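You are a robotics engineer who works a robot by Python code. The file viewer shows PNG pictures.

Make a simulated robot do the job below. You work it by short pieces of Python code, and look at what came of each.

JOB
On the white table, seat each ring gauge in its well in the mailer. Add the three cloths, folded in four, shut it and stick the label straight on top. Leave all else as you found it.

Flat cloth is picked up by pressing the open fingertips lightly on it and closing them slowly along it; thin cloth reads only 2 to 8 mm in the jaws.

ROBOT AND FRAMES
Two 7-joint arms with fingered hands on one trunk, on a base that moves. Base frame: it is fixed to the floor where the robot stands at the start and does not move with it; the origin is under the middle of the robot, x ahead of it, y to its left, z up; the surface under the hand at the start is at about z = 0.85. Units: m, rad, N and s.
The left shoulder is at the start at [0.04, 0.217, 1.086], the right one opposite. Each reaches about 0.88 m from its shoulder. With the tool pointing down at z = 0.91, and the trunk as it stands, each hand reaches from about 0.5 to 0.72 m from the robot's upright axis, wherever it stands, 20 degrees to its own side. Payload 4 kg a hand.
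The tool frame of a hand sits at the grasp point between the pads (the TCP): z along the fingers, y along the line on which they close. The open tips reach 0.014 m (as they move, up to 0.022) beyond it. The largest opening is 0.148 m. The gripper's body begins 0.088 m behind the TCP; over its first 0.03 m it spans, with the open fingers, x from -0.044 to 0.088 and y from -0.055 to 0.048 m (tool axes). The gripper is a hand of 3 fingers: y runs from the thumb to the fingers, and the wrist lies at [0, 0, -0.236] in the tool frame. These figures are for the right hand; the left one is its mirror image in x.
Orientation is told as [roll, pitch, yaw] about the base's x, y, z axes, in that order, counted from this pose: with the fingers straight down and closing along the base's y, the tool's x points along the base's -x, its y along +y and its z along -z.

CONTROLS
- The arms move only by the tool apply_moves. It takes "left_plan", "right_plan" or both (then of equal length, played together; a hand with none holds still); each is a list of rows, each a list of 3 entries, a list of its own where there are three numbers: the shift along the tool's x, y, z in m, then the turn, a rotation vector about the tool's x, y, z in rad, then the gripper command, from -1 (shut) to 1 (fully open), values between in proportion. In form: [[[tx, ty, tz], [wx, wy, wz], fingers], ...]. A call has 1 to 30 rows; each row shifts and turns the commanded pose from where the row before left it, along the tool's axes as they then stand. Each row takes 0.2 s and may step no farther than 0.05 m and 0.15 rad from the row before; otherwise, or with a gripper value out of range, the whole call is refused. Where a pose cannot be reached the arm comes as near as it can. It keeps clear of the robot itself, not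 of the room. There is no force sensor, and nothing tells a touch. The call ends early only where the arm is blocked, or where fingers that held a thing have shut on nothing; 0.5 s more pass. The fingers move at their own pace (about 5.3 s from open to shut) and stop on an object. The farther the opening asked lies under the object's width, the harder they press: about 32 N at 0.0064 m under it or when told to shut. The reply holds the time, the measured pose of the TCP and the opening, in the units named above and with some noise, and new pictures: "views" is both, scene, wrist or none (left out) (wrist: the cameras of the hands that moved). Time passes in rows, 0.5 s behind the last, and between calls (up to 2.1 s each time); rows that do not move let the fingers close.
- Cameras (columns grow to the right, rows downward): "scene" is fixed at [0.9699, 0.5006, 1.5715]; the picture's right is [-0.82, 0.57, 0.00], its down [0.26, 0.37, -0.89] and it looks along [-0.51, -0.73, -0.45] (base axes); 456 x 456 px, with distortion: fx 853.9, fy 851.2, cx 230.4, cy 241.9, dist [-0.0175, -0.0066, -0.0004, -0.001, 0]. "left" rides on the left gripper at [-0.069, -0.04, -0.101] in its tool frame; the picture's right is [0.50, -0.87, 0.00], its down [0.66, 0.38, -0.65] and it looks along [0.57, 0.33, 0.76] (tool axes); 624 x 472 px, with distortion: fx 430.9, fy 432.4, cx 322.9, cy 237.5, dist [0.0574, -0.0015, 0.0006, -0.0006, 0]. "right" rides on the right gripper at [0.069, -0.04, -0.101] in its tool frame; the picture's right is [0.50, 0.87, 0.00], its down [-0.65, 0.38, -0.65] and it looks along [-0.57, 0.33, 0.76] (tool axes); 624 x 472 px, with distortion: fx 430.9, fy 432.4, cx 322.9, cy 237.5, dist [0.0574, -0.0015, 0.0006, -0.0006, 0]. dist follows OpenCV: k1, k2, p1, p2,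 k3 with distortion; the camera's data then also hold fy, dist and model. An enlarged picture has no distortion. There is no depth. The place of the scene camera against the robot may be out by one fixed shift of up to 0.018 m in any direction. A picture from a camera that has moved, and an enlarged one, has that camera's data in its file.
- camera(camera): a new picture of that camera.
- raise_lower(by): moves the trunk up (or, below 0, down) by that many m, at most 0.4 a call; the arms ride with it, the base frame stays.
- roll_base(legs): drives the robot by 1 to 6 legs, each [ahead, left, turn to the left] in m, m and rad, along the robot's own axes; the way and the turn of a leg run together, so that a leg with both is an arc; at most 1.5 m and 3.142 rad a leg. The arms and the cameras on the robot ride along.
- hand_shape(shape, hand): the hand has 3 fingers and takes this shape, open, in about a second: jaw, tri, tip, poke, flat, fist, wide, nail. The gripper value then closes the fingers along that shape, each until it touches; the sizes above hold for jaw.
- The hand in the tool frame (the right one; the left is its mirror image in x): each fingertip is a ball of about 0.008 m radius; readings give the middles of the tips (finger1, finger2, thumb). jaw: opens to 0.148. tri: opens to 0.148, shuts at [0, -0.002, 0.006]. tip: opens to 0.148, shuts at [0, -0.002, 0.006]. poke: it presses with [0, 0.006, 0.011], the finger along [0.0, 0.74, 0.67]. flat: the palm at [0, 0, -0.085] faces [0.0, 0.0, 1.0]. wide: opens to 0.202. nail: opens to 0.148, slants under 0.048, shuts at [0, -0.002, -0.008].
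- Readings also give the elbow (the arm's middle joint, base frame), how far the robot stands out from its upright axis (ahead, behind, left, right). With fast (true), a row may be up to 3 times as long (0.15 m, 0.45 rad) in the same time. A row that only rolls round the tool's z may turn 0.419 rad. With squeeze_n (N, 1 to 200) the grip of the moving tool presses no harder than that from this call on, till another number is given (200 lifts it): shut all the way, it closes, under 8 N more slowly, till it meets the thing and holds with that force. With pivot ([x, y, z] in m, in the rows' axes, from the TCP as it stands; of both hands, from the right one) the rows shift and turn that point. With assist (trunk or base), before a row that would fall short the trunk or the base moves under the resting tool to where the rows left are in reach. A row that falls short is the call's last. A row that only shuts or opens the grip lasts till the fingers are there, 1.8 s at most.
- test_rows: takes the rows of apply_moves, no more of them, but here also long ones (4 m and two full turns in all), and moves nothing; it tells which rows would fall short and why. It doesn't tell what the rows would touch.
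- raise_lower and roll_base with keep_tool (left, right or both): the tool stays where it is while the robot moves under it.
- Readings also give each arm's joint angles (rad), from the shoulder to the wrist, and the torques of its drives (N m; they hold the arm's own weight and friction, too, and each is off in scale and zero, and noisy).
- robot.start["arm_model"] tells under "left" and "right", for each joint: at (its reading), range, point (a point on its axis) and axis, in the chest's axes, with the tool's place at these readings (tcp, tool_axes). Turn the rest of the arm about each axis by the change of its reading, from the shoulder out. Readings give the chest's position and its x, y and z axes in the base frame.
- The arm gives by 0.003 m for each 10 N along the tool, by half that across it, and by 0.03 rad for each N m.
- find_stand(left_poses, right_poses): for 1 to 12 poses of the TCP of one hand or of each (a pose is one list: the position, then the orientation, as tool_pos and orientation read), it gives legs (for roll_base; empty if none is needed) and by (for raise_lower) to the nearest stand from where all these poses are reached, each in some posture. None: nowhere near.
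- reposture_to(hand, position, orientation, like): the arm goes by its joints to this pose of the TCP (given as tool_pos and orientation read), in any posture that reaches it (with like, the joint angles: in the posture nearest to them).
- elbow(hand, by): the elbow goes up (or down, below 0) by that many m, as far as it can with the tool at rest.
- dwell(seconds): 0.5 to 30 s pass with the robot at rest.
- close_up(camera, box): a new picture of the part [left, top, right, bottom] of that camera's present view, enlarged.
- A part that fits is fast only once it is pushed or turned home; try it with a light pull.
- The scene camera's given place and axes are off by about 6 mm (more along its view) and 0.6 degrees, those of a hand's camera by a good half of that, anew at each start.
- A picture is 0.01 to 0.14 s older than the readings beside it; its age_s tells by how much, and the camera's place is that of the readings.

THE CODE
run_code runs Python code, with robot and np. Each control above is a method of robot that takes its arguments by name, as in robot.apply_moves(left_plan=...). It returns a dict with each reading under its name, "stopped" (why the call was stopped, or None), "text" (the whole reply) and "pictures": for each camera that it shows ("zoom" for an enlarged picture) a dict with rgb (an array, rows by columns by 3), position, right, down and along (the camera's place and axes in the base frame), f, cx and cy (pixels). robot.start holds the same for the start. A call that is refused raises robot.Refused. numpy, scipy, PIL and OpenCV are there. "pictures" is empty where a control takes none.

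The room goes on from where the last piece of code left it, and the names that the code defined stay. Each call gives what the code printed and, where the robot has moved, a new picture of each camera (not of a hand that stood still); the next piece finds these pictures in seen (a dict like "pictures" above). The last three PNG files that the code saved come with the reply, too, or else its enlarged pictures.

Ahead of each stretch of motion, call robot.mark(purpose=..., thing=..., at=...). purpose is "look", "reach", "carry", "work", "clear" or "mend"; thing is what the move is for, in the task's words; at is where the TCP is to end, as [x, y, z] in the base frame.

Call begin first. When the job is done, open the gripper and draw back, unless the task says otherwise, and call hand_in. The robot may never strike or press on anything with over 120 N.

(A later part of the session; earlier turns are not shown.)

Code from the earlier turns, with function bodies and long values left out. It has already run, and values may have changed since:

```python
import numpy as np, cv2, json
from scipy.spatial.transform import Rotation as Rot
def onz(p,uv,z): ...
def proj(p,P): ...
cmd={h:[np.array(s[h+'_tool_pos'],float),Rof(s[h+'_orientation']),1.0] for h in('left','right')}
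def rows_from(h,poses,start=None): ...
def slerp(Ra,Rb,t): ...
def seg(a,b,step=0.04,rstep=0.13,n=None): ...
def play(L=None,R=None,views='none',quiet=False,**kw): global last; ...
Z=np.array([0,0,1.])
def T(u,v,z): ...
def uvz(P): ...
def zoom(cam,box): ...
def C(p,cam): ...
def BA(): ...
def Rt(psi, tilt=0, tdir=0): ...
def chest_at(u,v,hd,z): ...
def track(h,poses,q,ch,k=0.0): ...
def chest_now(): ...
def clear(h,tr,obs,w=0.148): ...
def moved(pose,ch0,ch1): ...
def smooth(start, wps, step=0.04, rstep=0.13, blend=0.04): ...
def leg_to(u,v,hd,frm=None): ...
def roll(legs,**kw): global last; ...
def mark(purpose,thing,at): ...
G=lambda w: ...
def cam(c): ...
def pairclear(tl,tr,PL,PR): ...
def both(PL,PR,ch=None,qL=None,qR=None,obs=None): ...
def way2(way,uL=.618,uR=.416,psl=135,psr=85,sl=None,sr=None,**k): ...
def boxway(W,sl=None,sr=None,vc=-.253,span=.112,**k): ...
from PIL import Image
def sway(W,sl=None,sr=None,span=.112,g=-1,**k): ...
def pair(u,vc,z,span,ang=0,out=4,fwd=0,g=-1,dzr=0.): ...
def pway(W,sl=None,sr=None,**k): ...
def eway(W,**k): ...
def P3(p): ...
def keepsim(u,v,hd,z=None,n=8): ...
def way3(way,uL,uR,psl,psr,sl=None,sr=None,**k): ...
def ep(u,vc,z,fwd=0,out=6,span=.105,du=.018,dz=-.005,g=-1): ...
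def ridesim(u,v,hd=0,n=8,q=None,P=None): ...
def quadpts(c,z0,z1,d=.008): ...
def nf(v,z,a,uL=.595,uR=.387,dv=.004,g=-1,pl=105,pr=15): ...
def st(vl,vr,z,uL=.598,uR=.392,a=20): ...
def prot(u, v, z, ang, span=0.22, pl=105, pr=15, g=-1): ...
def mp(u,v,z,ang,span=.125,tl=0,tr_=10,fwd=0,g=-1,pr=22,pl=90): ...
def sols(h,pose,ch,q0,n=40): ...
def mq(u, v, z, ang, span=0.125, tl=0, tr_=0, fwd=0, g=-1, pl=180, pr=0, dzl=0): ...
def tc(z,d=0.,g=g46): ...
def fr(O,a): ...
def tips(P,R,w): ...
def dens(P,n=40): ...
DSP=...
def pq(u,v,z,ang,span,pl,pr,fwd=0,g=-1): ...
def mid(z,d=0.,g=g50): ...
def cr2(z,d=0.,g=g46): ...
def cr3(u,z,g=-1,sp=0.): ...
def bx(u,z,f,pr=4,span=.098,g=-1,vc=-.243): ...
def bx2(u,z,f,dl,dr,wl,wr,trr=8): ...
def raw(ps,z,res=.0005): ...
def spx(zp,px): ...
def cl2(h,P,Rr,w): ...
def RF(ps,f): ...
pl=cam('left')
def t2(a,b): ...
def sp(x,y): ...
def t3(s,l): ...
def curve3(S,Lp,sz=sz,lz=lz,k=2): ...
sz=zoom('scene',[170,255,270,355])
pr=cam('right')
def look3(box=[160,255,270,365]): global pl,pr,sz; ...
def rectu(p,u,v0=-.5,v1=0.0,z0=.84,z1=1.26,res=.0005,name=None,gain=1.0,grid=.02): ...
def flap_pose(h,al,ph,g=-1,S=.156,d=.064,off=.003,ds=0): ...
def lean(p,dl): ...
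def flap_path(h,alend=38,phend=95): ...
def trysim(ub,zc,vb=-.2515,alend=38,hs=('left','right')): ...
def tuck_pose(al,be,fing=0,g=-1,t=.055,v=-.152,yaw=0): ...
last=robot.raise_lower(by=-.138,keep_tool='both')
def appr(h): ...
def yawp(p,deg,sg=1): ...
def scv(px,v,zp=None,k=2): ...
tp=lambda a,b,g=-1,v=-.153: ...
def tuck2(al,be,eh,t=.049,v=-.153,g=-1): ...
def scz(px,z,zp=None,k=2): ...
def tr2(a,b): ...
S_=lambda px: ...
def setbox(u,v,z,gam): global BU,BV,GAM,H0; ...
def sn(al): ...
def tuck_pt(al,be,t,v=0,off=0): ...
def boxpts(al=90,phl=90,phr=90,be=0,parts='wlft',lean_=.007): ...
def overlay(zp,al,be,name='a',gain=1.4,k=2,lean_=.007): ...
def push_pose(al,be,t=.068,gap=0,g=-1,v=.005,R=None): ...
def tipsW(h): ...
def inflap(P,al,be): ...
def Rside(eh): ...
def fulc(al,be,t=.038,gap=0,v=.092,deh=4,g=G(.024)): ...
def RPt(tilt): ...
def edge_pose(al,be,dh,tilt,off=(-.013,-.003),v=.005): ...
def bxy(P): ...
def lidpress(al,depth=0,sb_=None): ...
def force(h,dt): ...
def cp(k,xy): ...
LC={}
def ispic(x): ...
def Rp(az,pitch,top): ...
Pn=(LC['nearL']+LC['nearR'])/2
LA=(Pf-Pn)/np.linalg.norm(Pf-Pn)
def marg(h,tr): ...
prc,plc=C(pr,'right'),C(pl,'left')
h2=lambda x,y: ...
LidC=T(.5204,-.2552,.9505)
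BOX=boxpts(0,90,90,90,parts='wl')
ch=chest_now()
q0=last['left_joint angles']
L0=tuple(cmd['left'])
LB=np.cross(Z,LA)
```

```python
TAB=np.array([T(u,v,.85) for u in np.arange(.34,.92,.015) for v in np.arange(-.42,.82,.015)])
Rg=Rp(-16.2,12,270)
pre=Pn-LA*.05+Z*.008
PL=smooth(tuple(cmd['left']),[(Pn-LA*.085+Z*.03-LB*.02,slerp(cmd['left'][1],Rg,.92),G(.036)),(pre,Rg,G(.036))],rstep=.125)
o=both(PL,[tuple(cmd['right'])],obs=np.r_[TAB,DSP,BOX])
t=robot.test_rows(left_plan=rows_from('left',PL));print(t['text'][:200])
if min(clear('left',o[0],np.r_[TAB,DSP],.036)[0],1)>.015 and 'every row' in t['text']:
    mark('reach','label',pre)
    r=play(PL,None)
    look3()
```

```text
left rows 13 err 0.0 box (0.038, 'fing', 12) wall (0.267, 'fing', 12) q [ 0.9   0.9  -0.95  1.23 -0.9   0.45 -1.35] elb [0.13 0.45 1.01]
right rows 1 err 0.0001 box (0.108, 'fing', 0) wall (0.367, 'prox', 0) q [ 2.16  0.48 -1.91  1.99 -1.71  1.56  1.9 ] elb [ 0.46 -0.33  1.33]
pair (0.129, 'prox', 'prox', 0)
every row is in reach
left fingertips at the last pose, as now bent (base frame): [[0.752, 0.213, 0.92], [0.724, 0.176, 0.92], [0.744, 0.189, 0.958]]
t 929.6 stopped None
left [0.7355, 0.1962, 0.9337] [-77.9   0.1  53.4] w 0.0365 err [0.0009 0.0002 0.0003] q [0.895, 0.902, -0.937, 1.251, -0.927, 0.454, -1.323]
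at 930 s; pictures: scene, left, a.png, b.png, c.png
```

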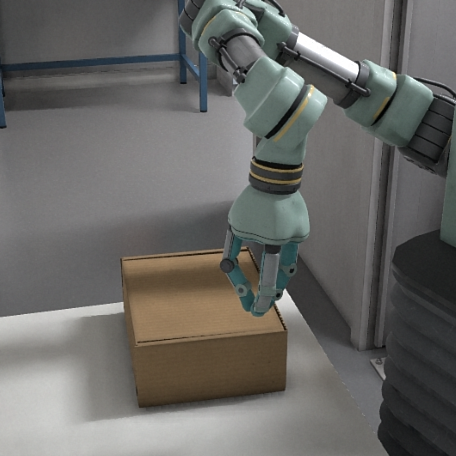

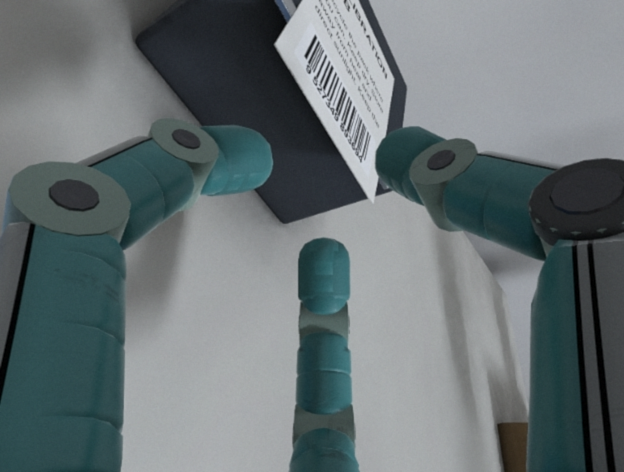

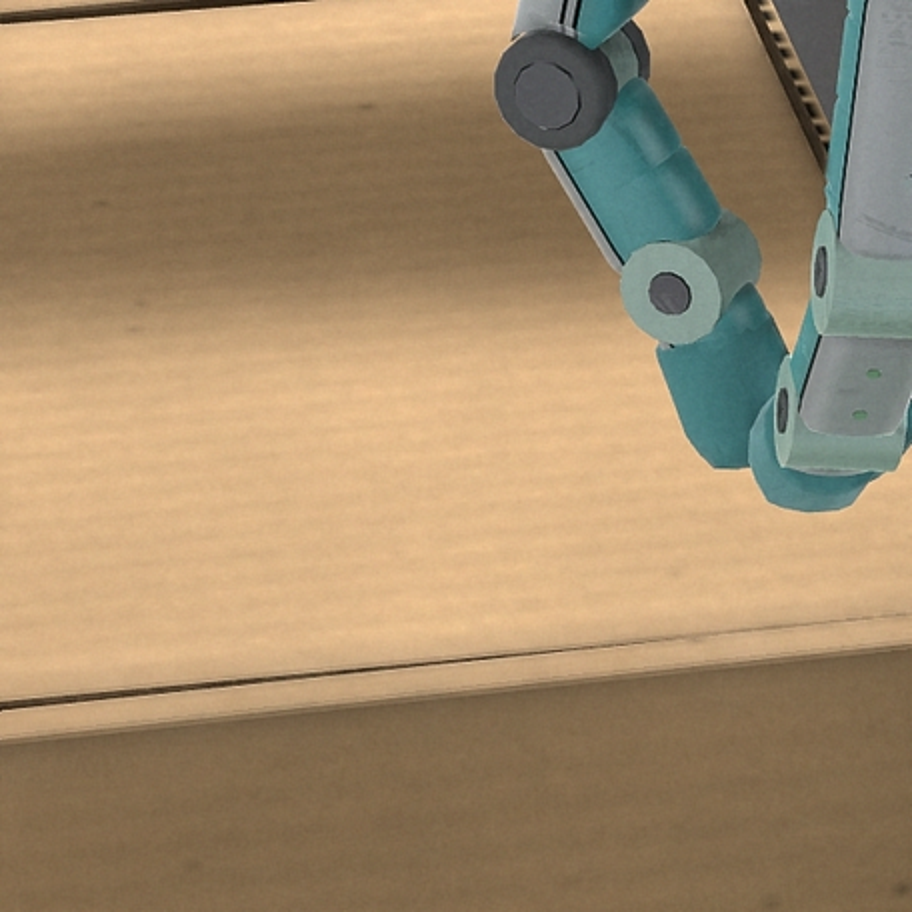

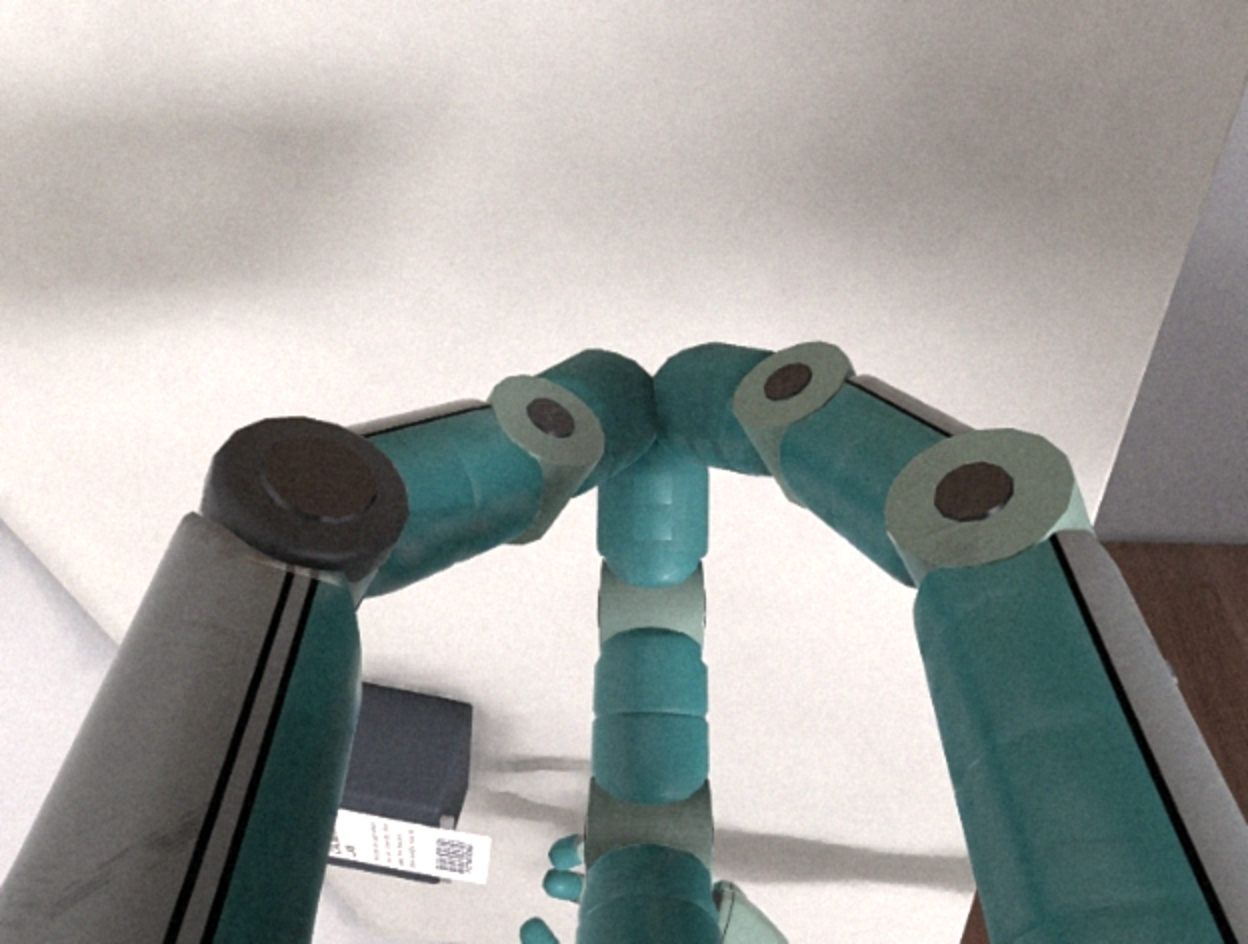

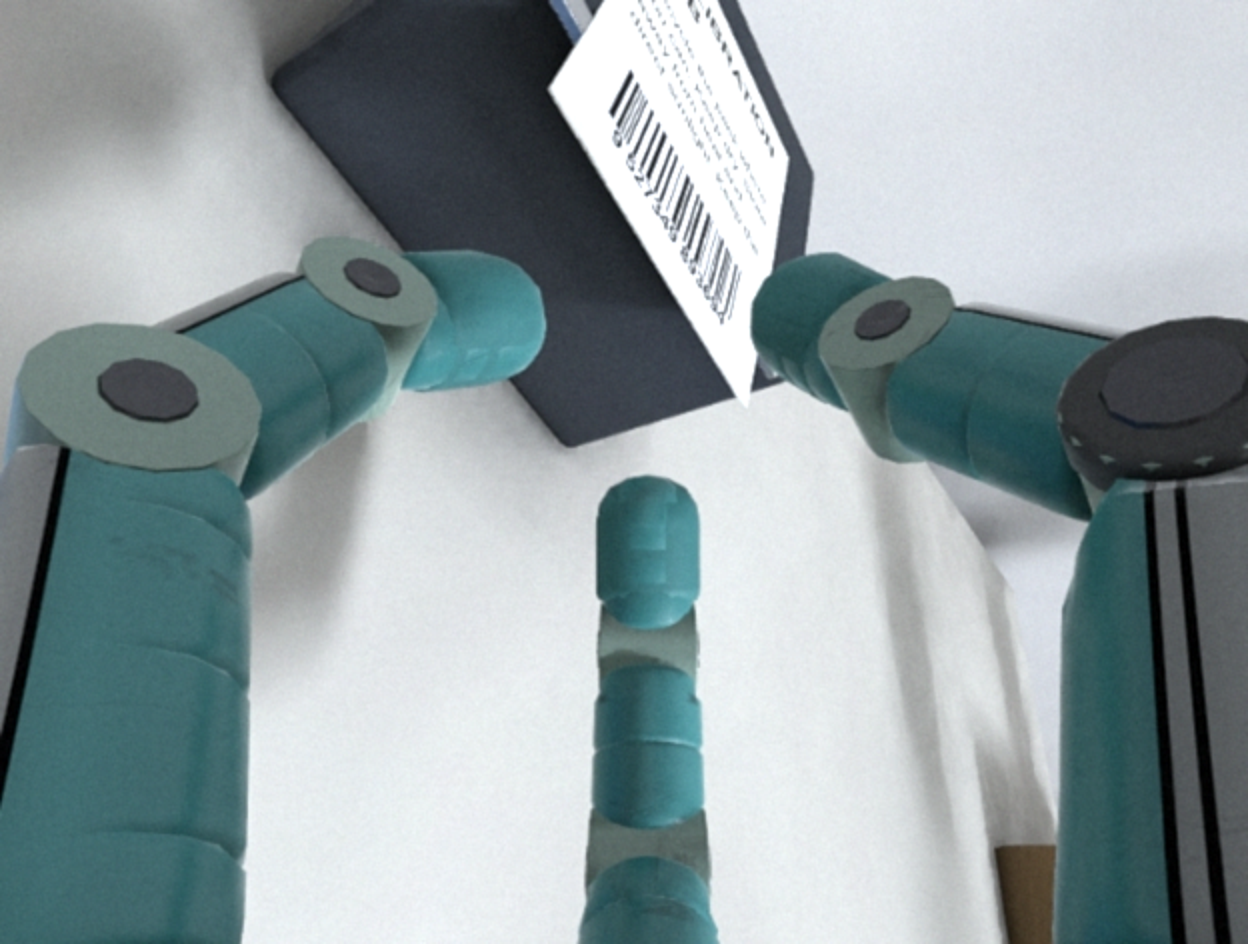

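```python
prc,plc=C(pr,'right'),C(pl,'left');plA=plc
for k in LC: print(k,np.ravel(proj(plc,LC[k]))*2+.5,np.ravel(proj(prc,LC[k]))*2+.5)
obsL=dict(nearL=(548,89),nearR=(748,408),farR=(789,157));obsR=dict(nearL=(486,884),nearR=(491,836))
for k in obsL:
    print(k,'onz',uvz(onz(plc,h2(*obsL[k]),.9253)).round(4),'old',uvz(LC[k]).round(4), tr2((plc,h2(*obsL[k])),(prc,h2(*obsR[k]))) if k in obsR else '')
zl=zoom('left',[250,0,430,220]);Image.fromarray(zl['rgb']).resize((1248,944)).save('a.png')
zr=zoom('right',[160,370,300,472]);Image.fromarray(zr['rgb']).resize((1248,944)).save('b.png')
```

```text
farR [786.4788 145.2699] [307.7292 803.4416]
farL [ 666.32   -129.2308] [318.8599 854.031 ]
nearR [747.411  398.4473] [491.3484 838.4442]
nearL [546.452  63.699] [486.2706 884.983 ]
nearL onz [0.6751 0.4603 0.9253] old [0.6799 0.4614 0.9253] (array([0.6788, 0.4588, 0.9247]), np.float64(0.0012))
nearR onz [0.6556 0.388  0.9253] old [0.658  0.3882 0.9253] (array([0.6575, 0.3858, 0.9245]), np.float64(0.0004))
farR onz [0.7633 0.3561 0.9253] old [0.7682 0.3565 0.9248]
at 930 s; pictures: a.png, b.png
```

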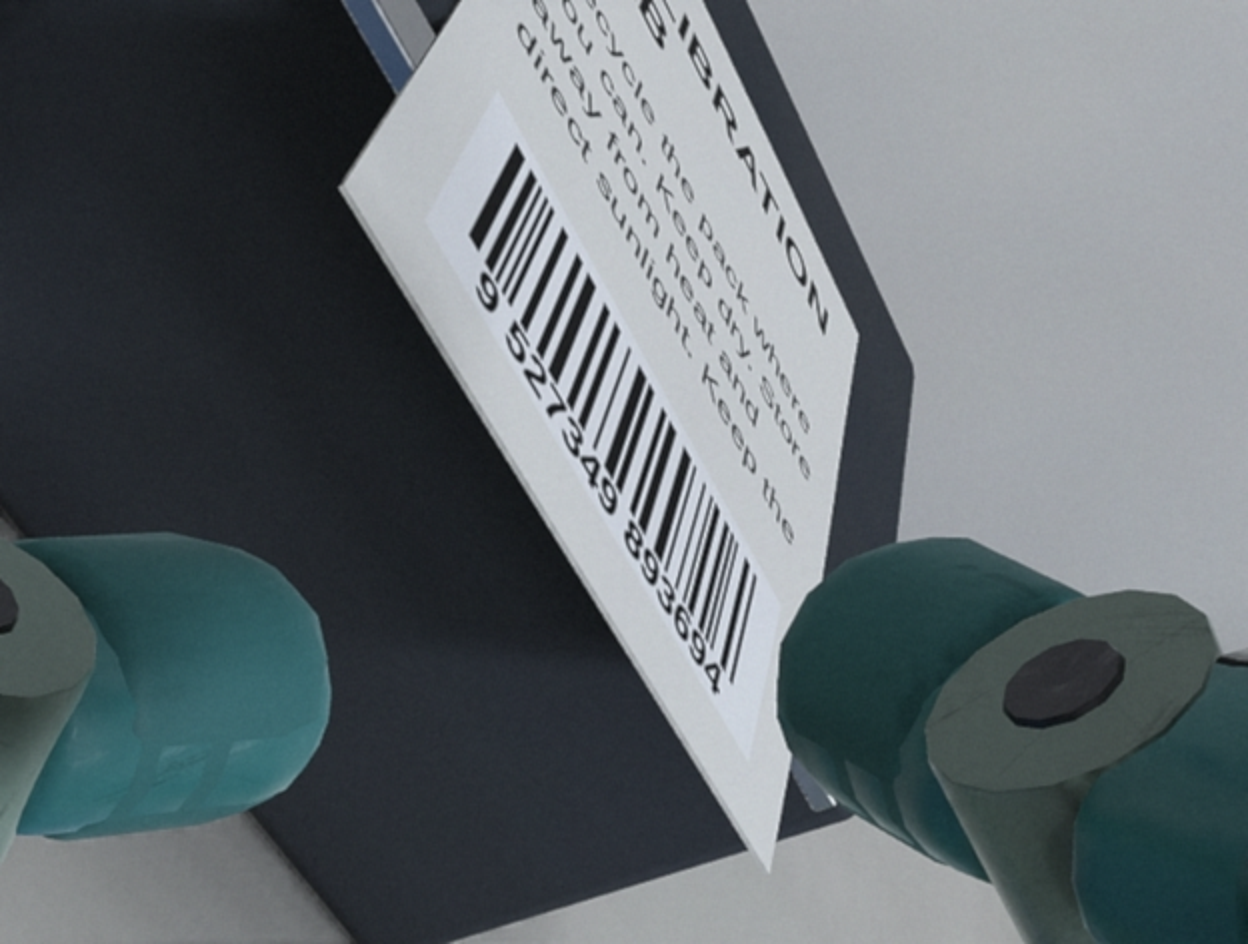

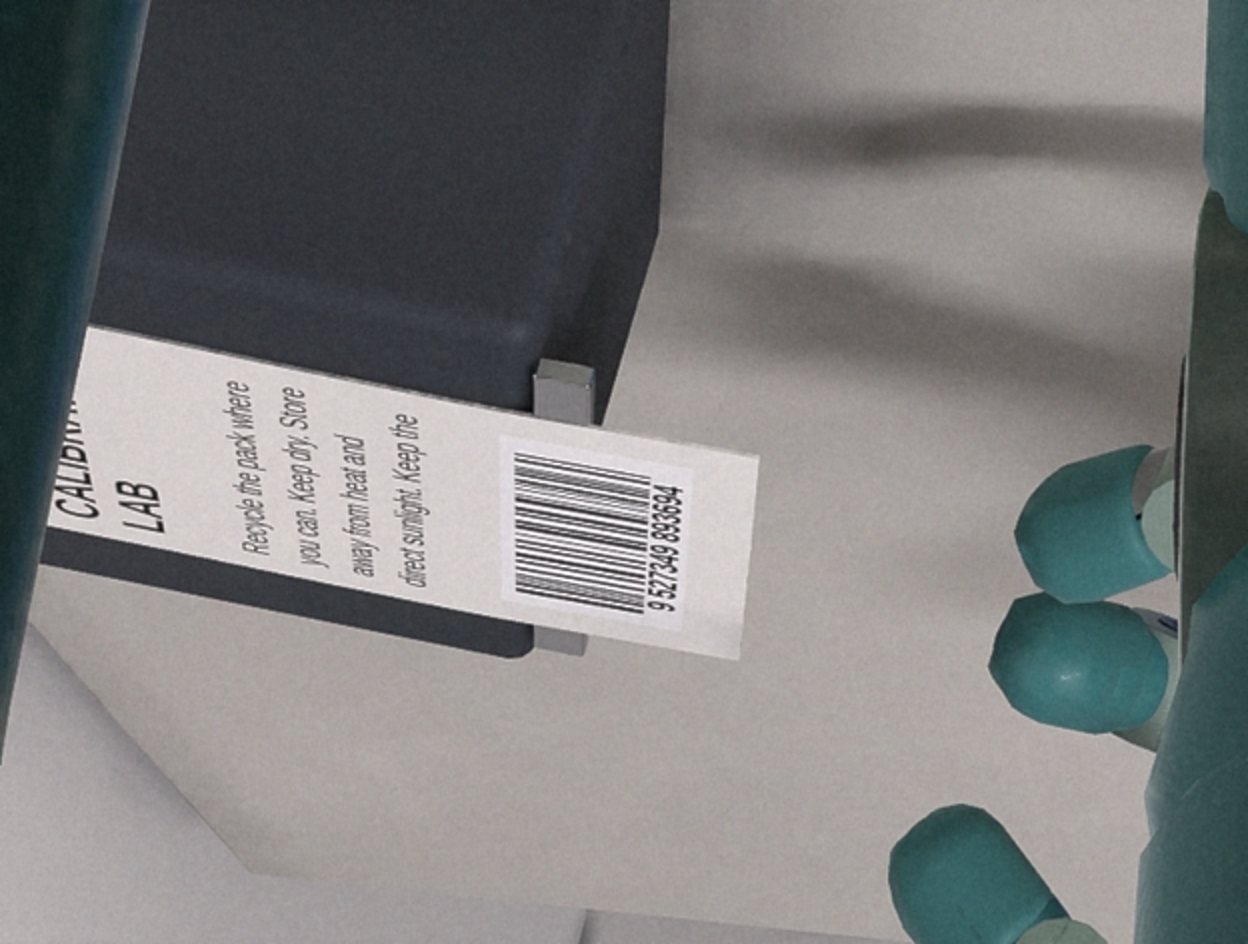

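```python
Pn2=T(.668,.4223,.9244)
Rg=Rp(-16.2,5,270);zt=Rg[:,2];upv=-Rg[:,1]
Pg=Pn2+LA*.0115-.006*zt-.003*upv
print(uvz(Pg))
PL=smooth(tuple(cmd['left']),[(Pg-LA*.02+Z*.001,Rg,G(.034)),(Pg,Rg,G(.028))],step=.015,rstep=.06,blend=.01)
o=both(PL,[tuple(cmd['right'])],obs=TAB)
mark('reach','label',Pg)
r=play(PL,None)
zl=zoom('left',[200,60,480,330]);Image.fromarray(zl['rgb']).resize((1248,944)).save('a.png')
zr=zoom('right',[160,370,300,472]);Image.fromarray(zr['rgb']).resize((1248,944)).save('b.png')
print([uvz(t).round(4) for t in tipsW('left')],last['left_joint torques'])
```

```text
[0.6731 0.4208 0.9219]
left rows 5 err 0.0 box (0.033, 'palm', 3) wall (0.215, 'fing', 4) q [ 0.86  0.66 -0.74  0.98 -0.88  0.57 -1.65] elb [0.18 0.41 0.97]
right rows 1 err 0.0001 box (0.182, 'fing', 0) wall (0.367, 'prox', 0) q [ 2.16  0.49 -1.91  2.   -1.71  1.56  1.9 ] elb [ 0.46 -0.33  1.33]
pair (0.323, 'upper', 'upper', 0)
t 931.2 stopped None
left [0.7782, 0.161, 0.9224] [-84.9   0.   53.3] w 0.0275 err [ 0.0009 -0.0002  0.0005] q [0.86, 0.668, -0.742, 0.995, -0.878, 0.571, -1.644]
[array([0.6838, 0.4373, 0.9124]), array([0.6733, 0.4013, 0.9111]), array([0.681 , 0.4183, 0.9435])] [10.81, 9.64, 4.36, 3.39, 0.29, -0.17, 0.17]
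at 931 s; pictures: scene, left, a.png, b.png
```

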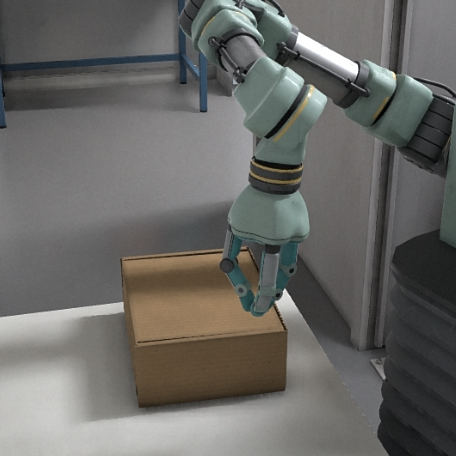

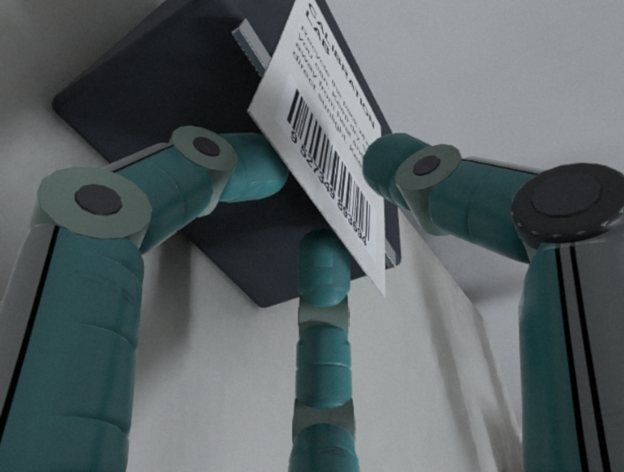

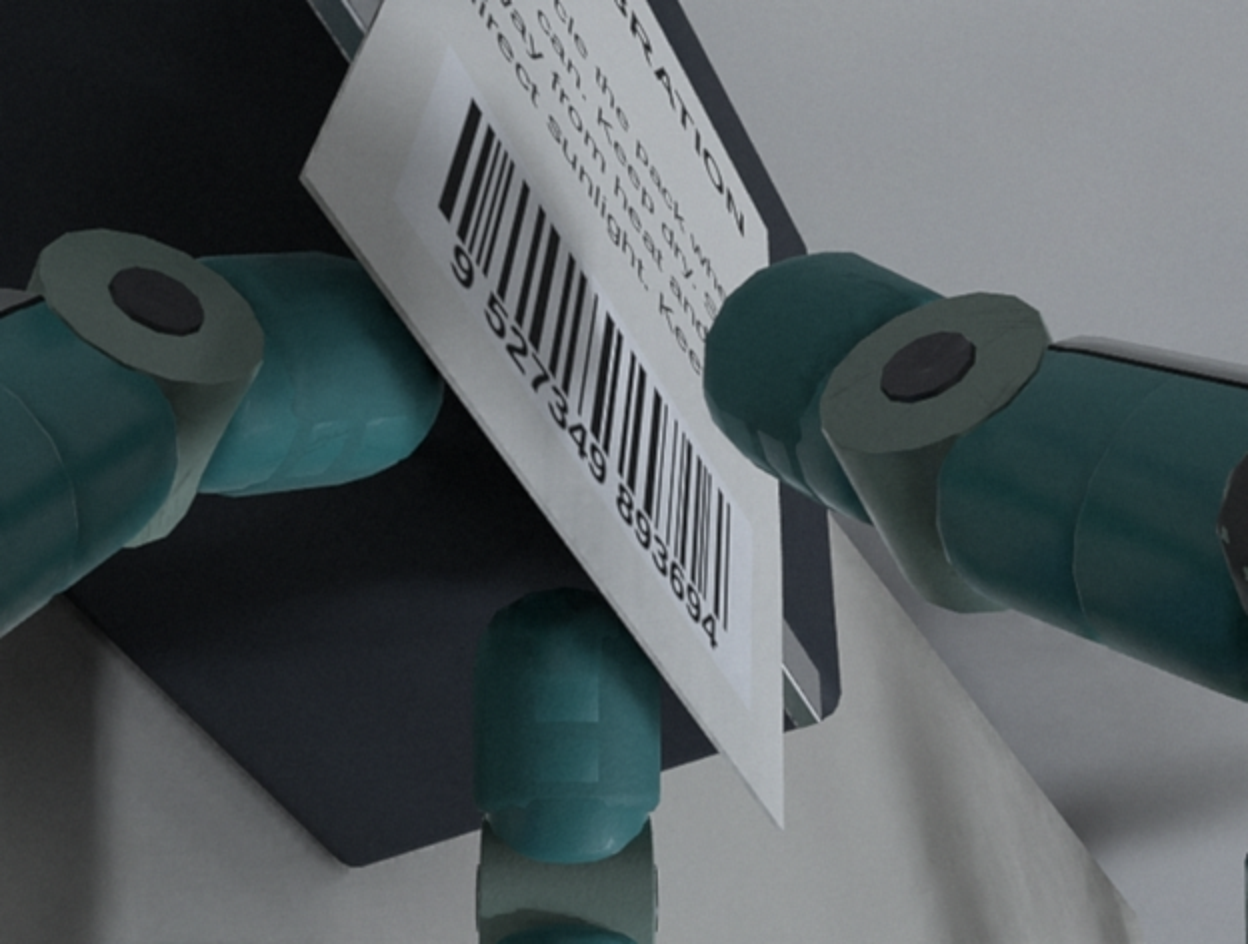

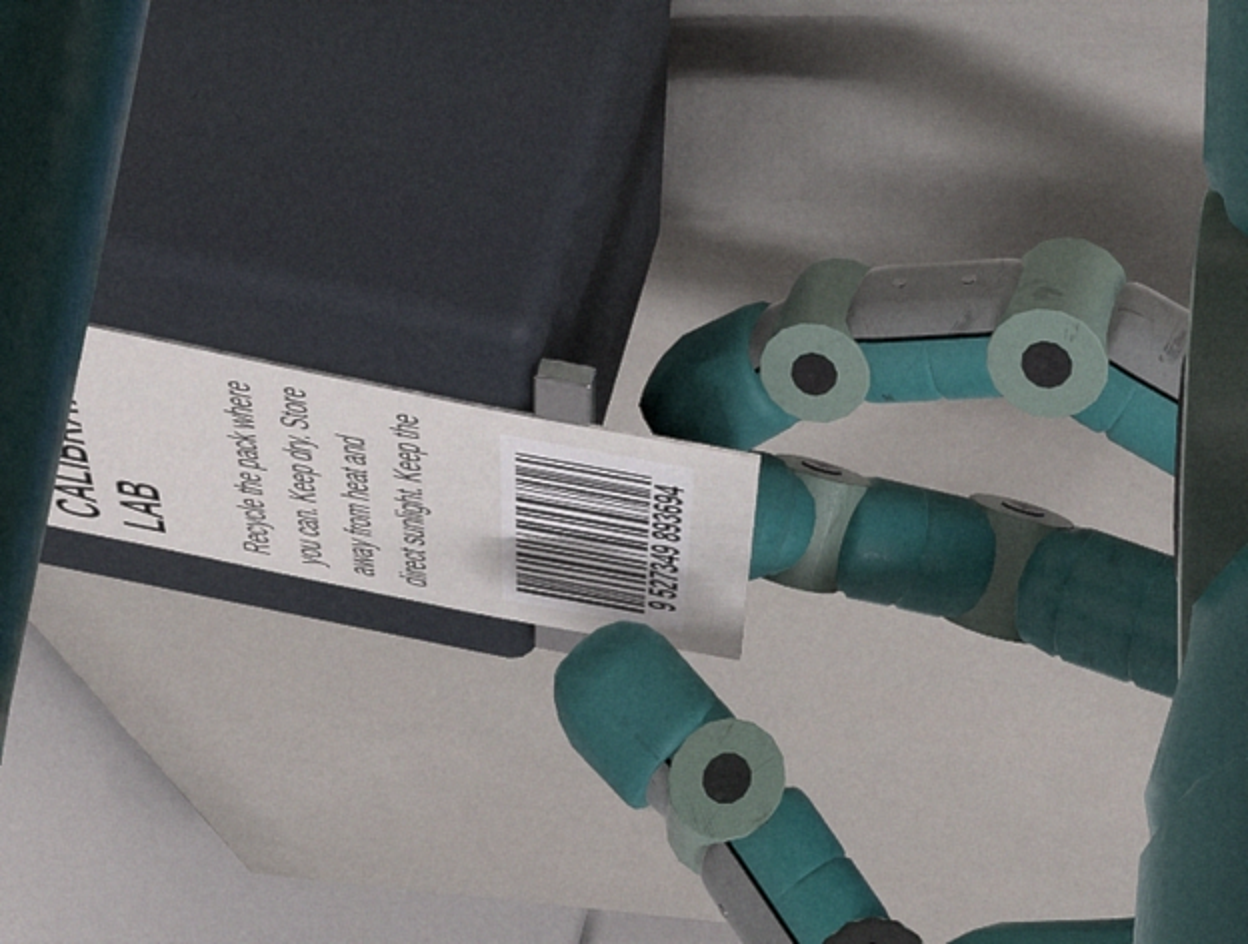

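```python
plB=C(cam('left'),'left')
print('near corners',tr2((plA,h2(548,89)),(plB,(248,110.5))),tr2((plA,h2(748,408)),(plB,(385.5,296))))
tq0=np.array(last['left_joint torques'])
mark('reach','label',Pg)
r=play([(Pg,Rg,G(w)) for w in(.022,.017,.012,.008)]+[(Pg,Rg,-1)]*2,None,squeeze_n=12)
zl=zoom('left',[200,0,480,330]);Image.fromarray(zl['rgb']).resize((1248,944)).save('a.png')
zr=zoom('right',[160,370,300,472]);Image.fromarray(zr['rgb']).resize((1248,944)).save('b.png')
print([uvz(t).round(4) for t in tipsW('left')],last['left_joint torques'],force('left',np.array(last['left_joint torques'])-tq0))
```

```text
near corners (array([0.6801, 0.4575, 0.9229]), np.float64(0.0003)) (array([0.6596, 0.3827, 0.923 ]), np.float64(0.0003))
t 935.2 stopped None
left [0.7792, 0.1599, 0.9227] [-85.    0.   53.3] w 0.0 err [ 0.0019 -0.0013  0.0008] q [0.862, 0.667, -0.742, 0.991, -0.878, 0.569, -1.644]
[array([0.6822, 0.4243, 0.9184]), array([0.6784, 0.4136, 0.9181]), array([0.6813, 0.4183, 0.9298])] [10.17, 9.67, 4.36, 2.91, 0.26, -0.01, 0.0] (array([-0. ,  0.3, -0.8]), array([-0.1, -0.1,  0.2, -0.1,  0.1,  0.2, -0.2]))
at 935 s; pictures: scene, left, a.png, b.png
```

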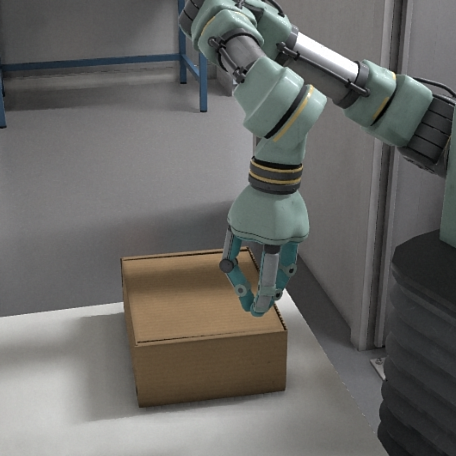

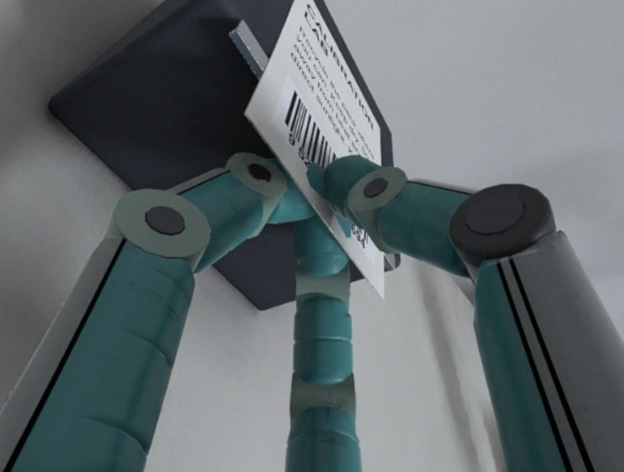

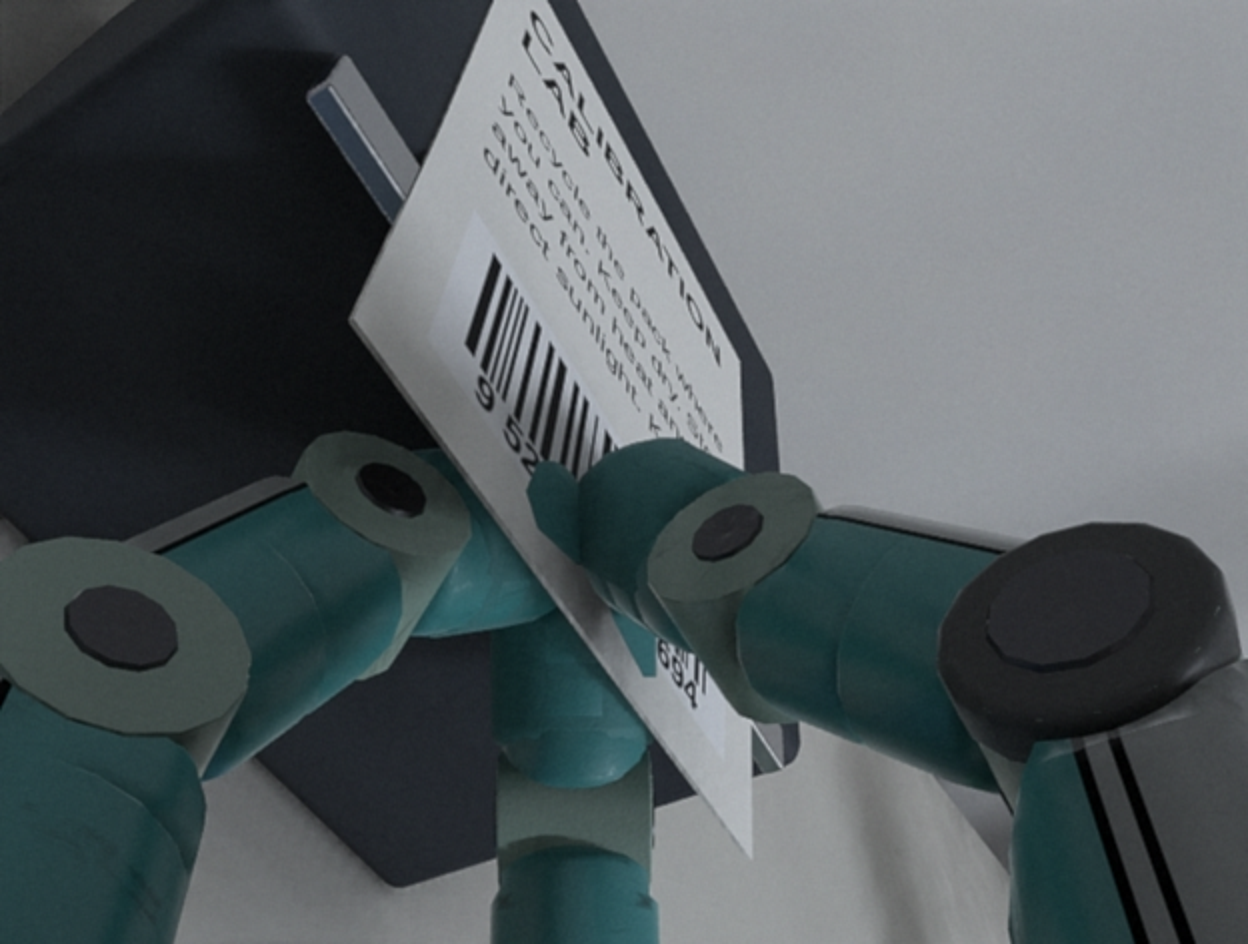

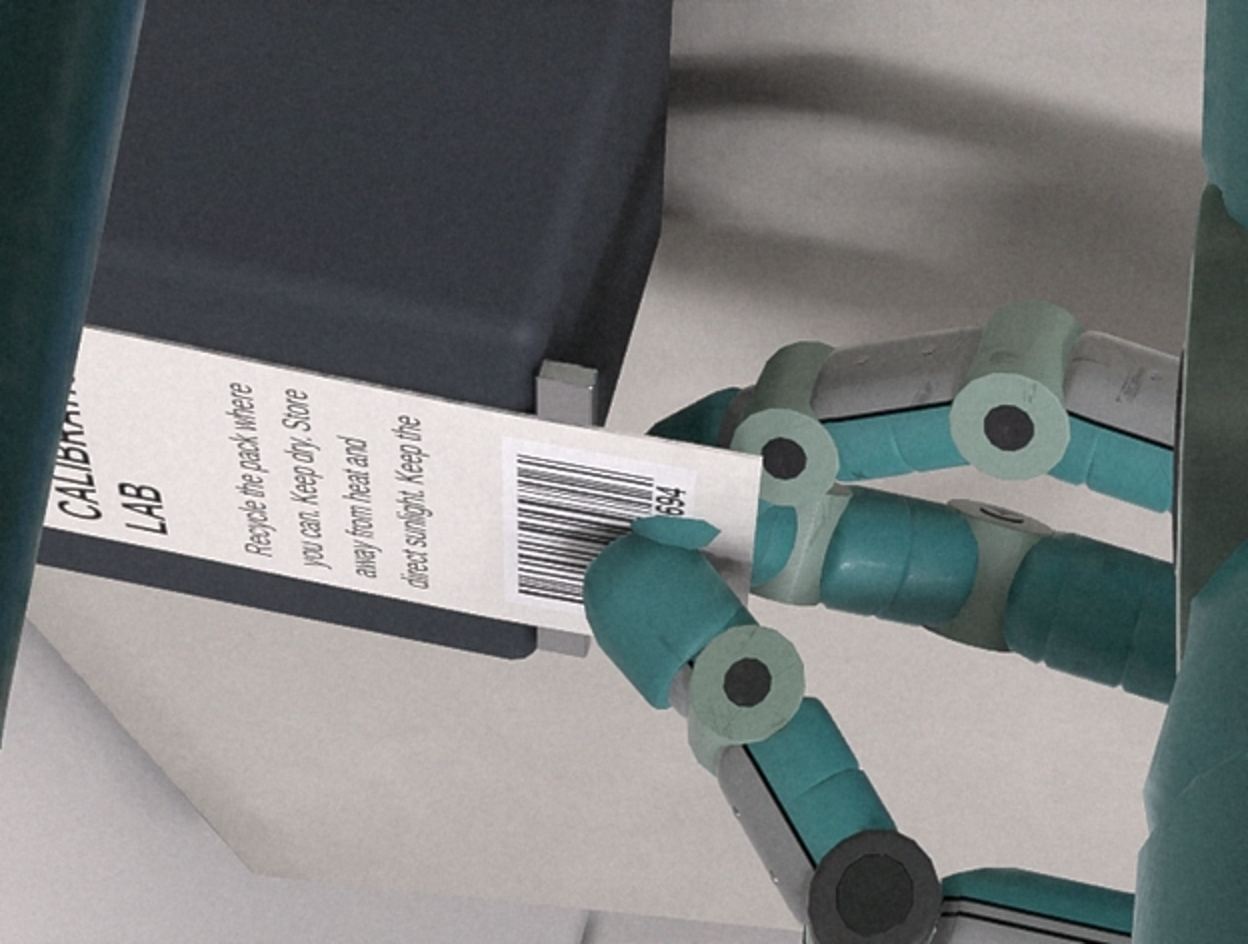

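```python
tq0=np.array(last['left_joint torques'])
mark('work','label',Pg+Z*.006)
r=play([(Pg+Z*z,Rg,-1) for z in(.0015,.003,.0045,.006)],None)
def lk():
    global zl,zr
    zl=zoom('left',[180,0,480,330]);Image.fromarray(zl['rgb']).resize((1248,944)).save('a.png')
    zr=zoom('right',[160,370,300,472]);Image.fromarray(zr['rgb']).resize((1248,944)).save('b.png')
lk()
print([uvz(t).round(4) for t in tipsW('left')],last['left_joint torques'],force('left',np.array(last['left_joint torques'])-tq0))
```

```text
t 936.4 stopped None
left [0.7793, 0.1598, 0.9266] [-84.8   0.1  53.2] w 0.0 err [ 0.002  -0.0014 -0.0013] q [0.869, 0.675, -0.752, 1.005, -0.883, 0.562, -1.621]
[array([0.6823, 0.4243, 0.9223]), array([0.6785, 0.4135, 0.922 ]), array([0.6814, 0.4183, 0.9337])] [10.74, 12.7, 5.24, 3.67, 0.33, -0.19, 0.13] (array([-8.7,  0.6,  3.2]), array([ 0.1,  0.2, -0.3,  0.4, -0.2, -0.6,  0.1]))
at 936 s; pictures: scene, left, a.png, b.png
```

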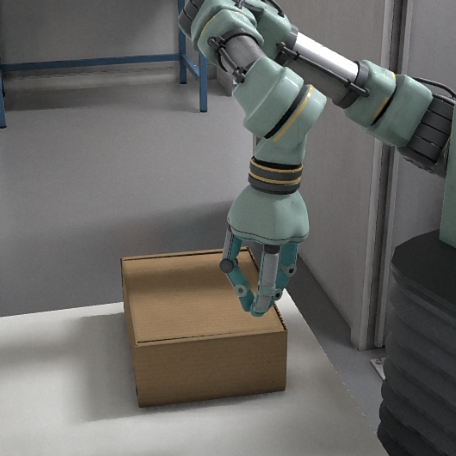

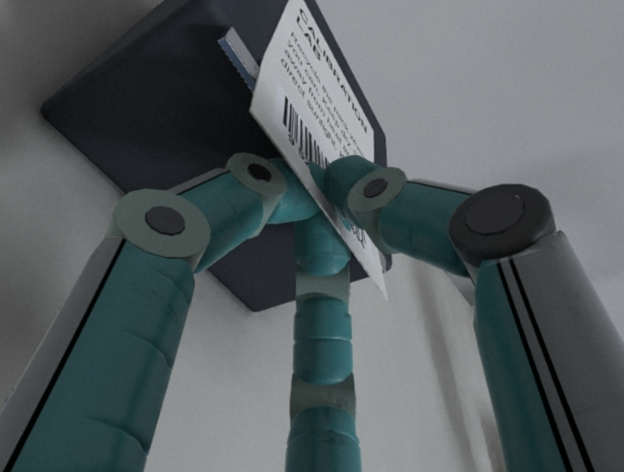

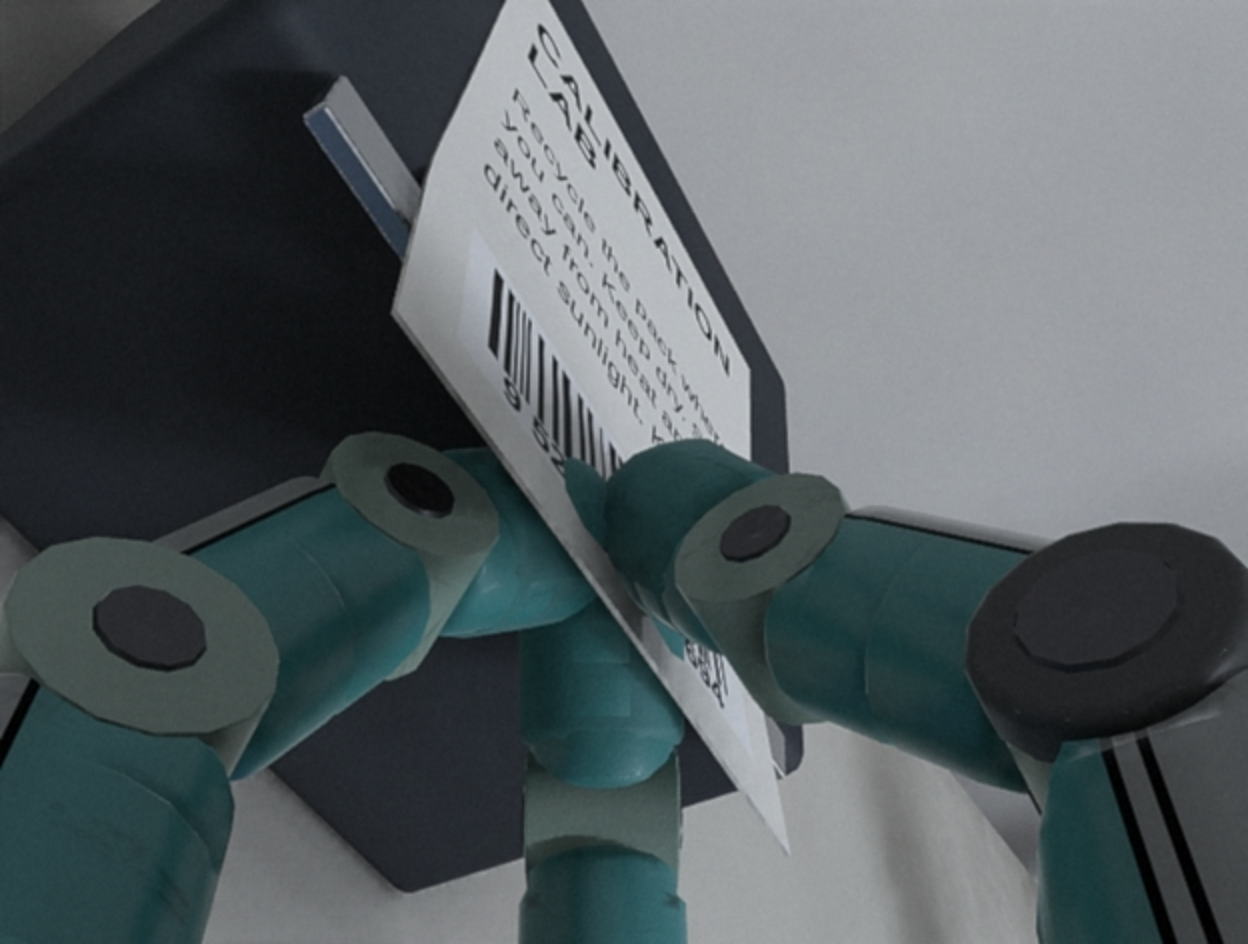

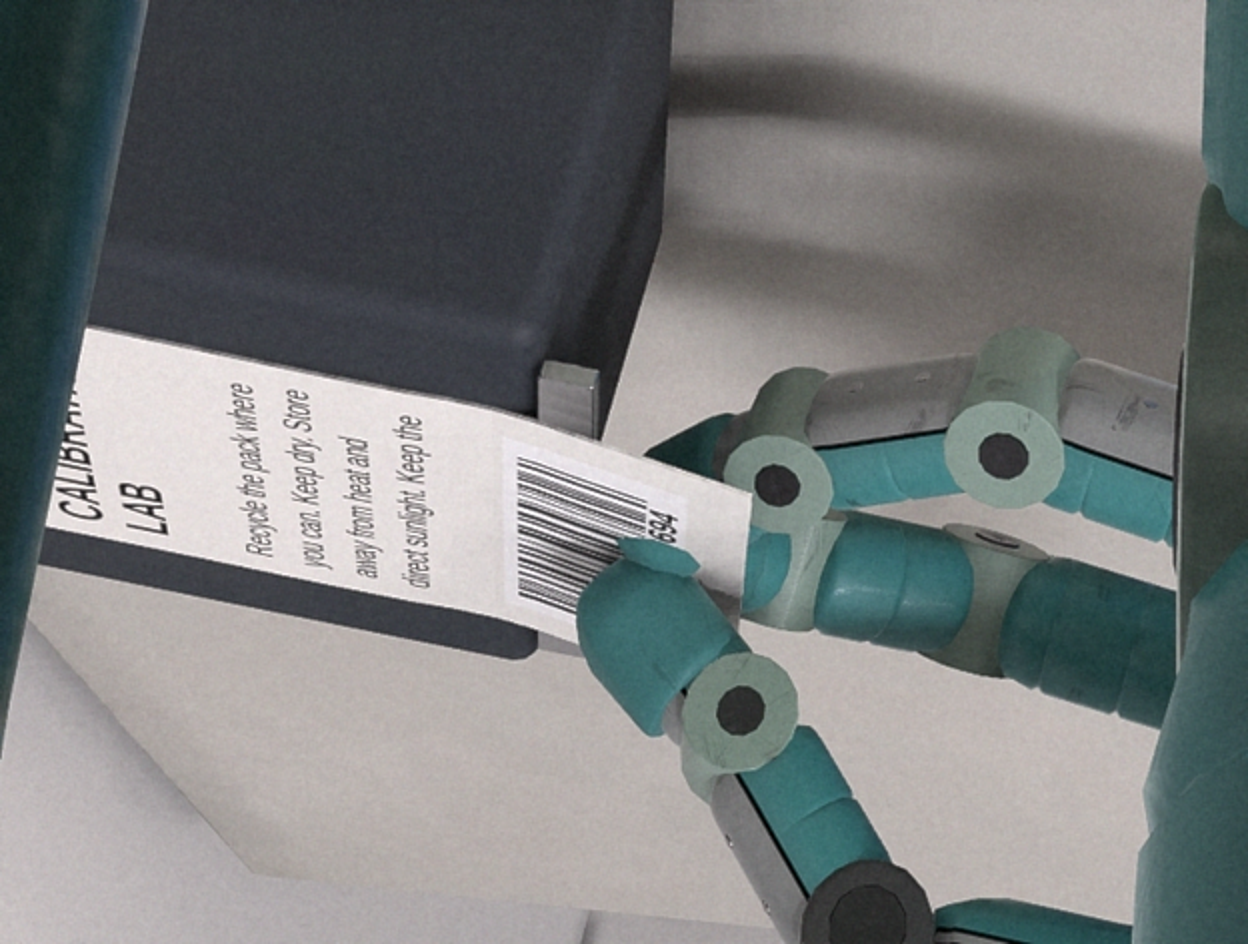

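```python
H1=Pn2+LA*.038
def rotabout(p,c,ax,deg):
    Rr=Rot.from_rotvec(ax*np.radians(deg)).as_matrix();return (c+Rr@(p[0]-c),Rr@p[1],p[2])
p0=tuple(cmd['left'])
PL=[rotabout(p0,H1,LB,a) for a in(3,7,11,15,18)]
print(uvz(PL[-1][0]),uvz(PL[-1][1][:,2]))
d=(-LA*.5+Z*.866);b=PL[-1]
PL+=[(b[0]+d*s,b[1],-1) for s in(.001,.002,.003,.004,.005)]
o=both(PL,[tuple(cmd['right'])],obs=TAB)
mark('work','label',PL[-1][0])
r=play(PL,None)
lk()
print([uvz(t).round(4) for t in tipsW('left')],last['left_joint torques'])
```

```text
[0.6757 0.4201 0.9379] [ 0.8839 -0.2569 -0.3907]
left rows 10 err 0.0 box (0.046, 'palm', 0) wall (0.203, 'fing', 4) q [ 1.24  0.8  -1.33  1.1  -1.14  0.49 -0.96] elb [0.19 0.44 1.07]
right rows 1 err 0.0001 box (0.182, 'fing', 0) wall (0.367, 'prox', 0) q [ 2.16  0.49 -1.91  2.   -1.71  1.56  1.9 ] elb [ 0.46 -0.33  1.33]
pair (0.323, 'upper', 'upper', 0)
t 938.7 stopped None
left [0.7784, 0.1613, 0.9419] [-67.2   0.1  53.4] w 0.0 err [ 0.001   0.0002 -0.0003] q [1.229, 0.808, -1.307, 1.11, -1.152, 0.494, -0.963]
[array([0.6794, 0.4258, 0.9361]), array([0.6758, 0.4164, 0.9364]), array([0.6818, 0.4189, 0.9467])] [11.54, 5.33, 7.08, 1.21, 0.26, -0.52, 0.03]
at 939 s; pictures: scene, left, a.png, b.png
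```

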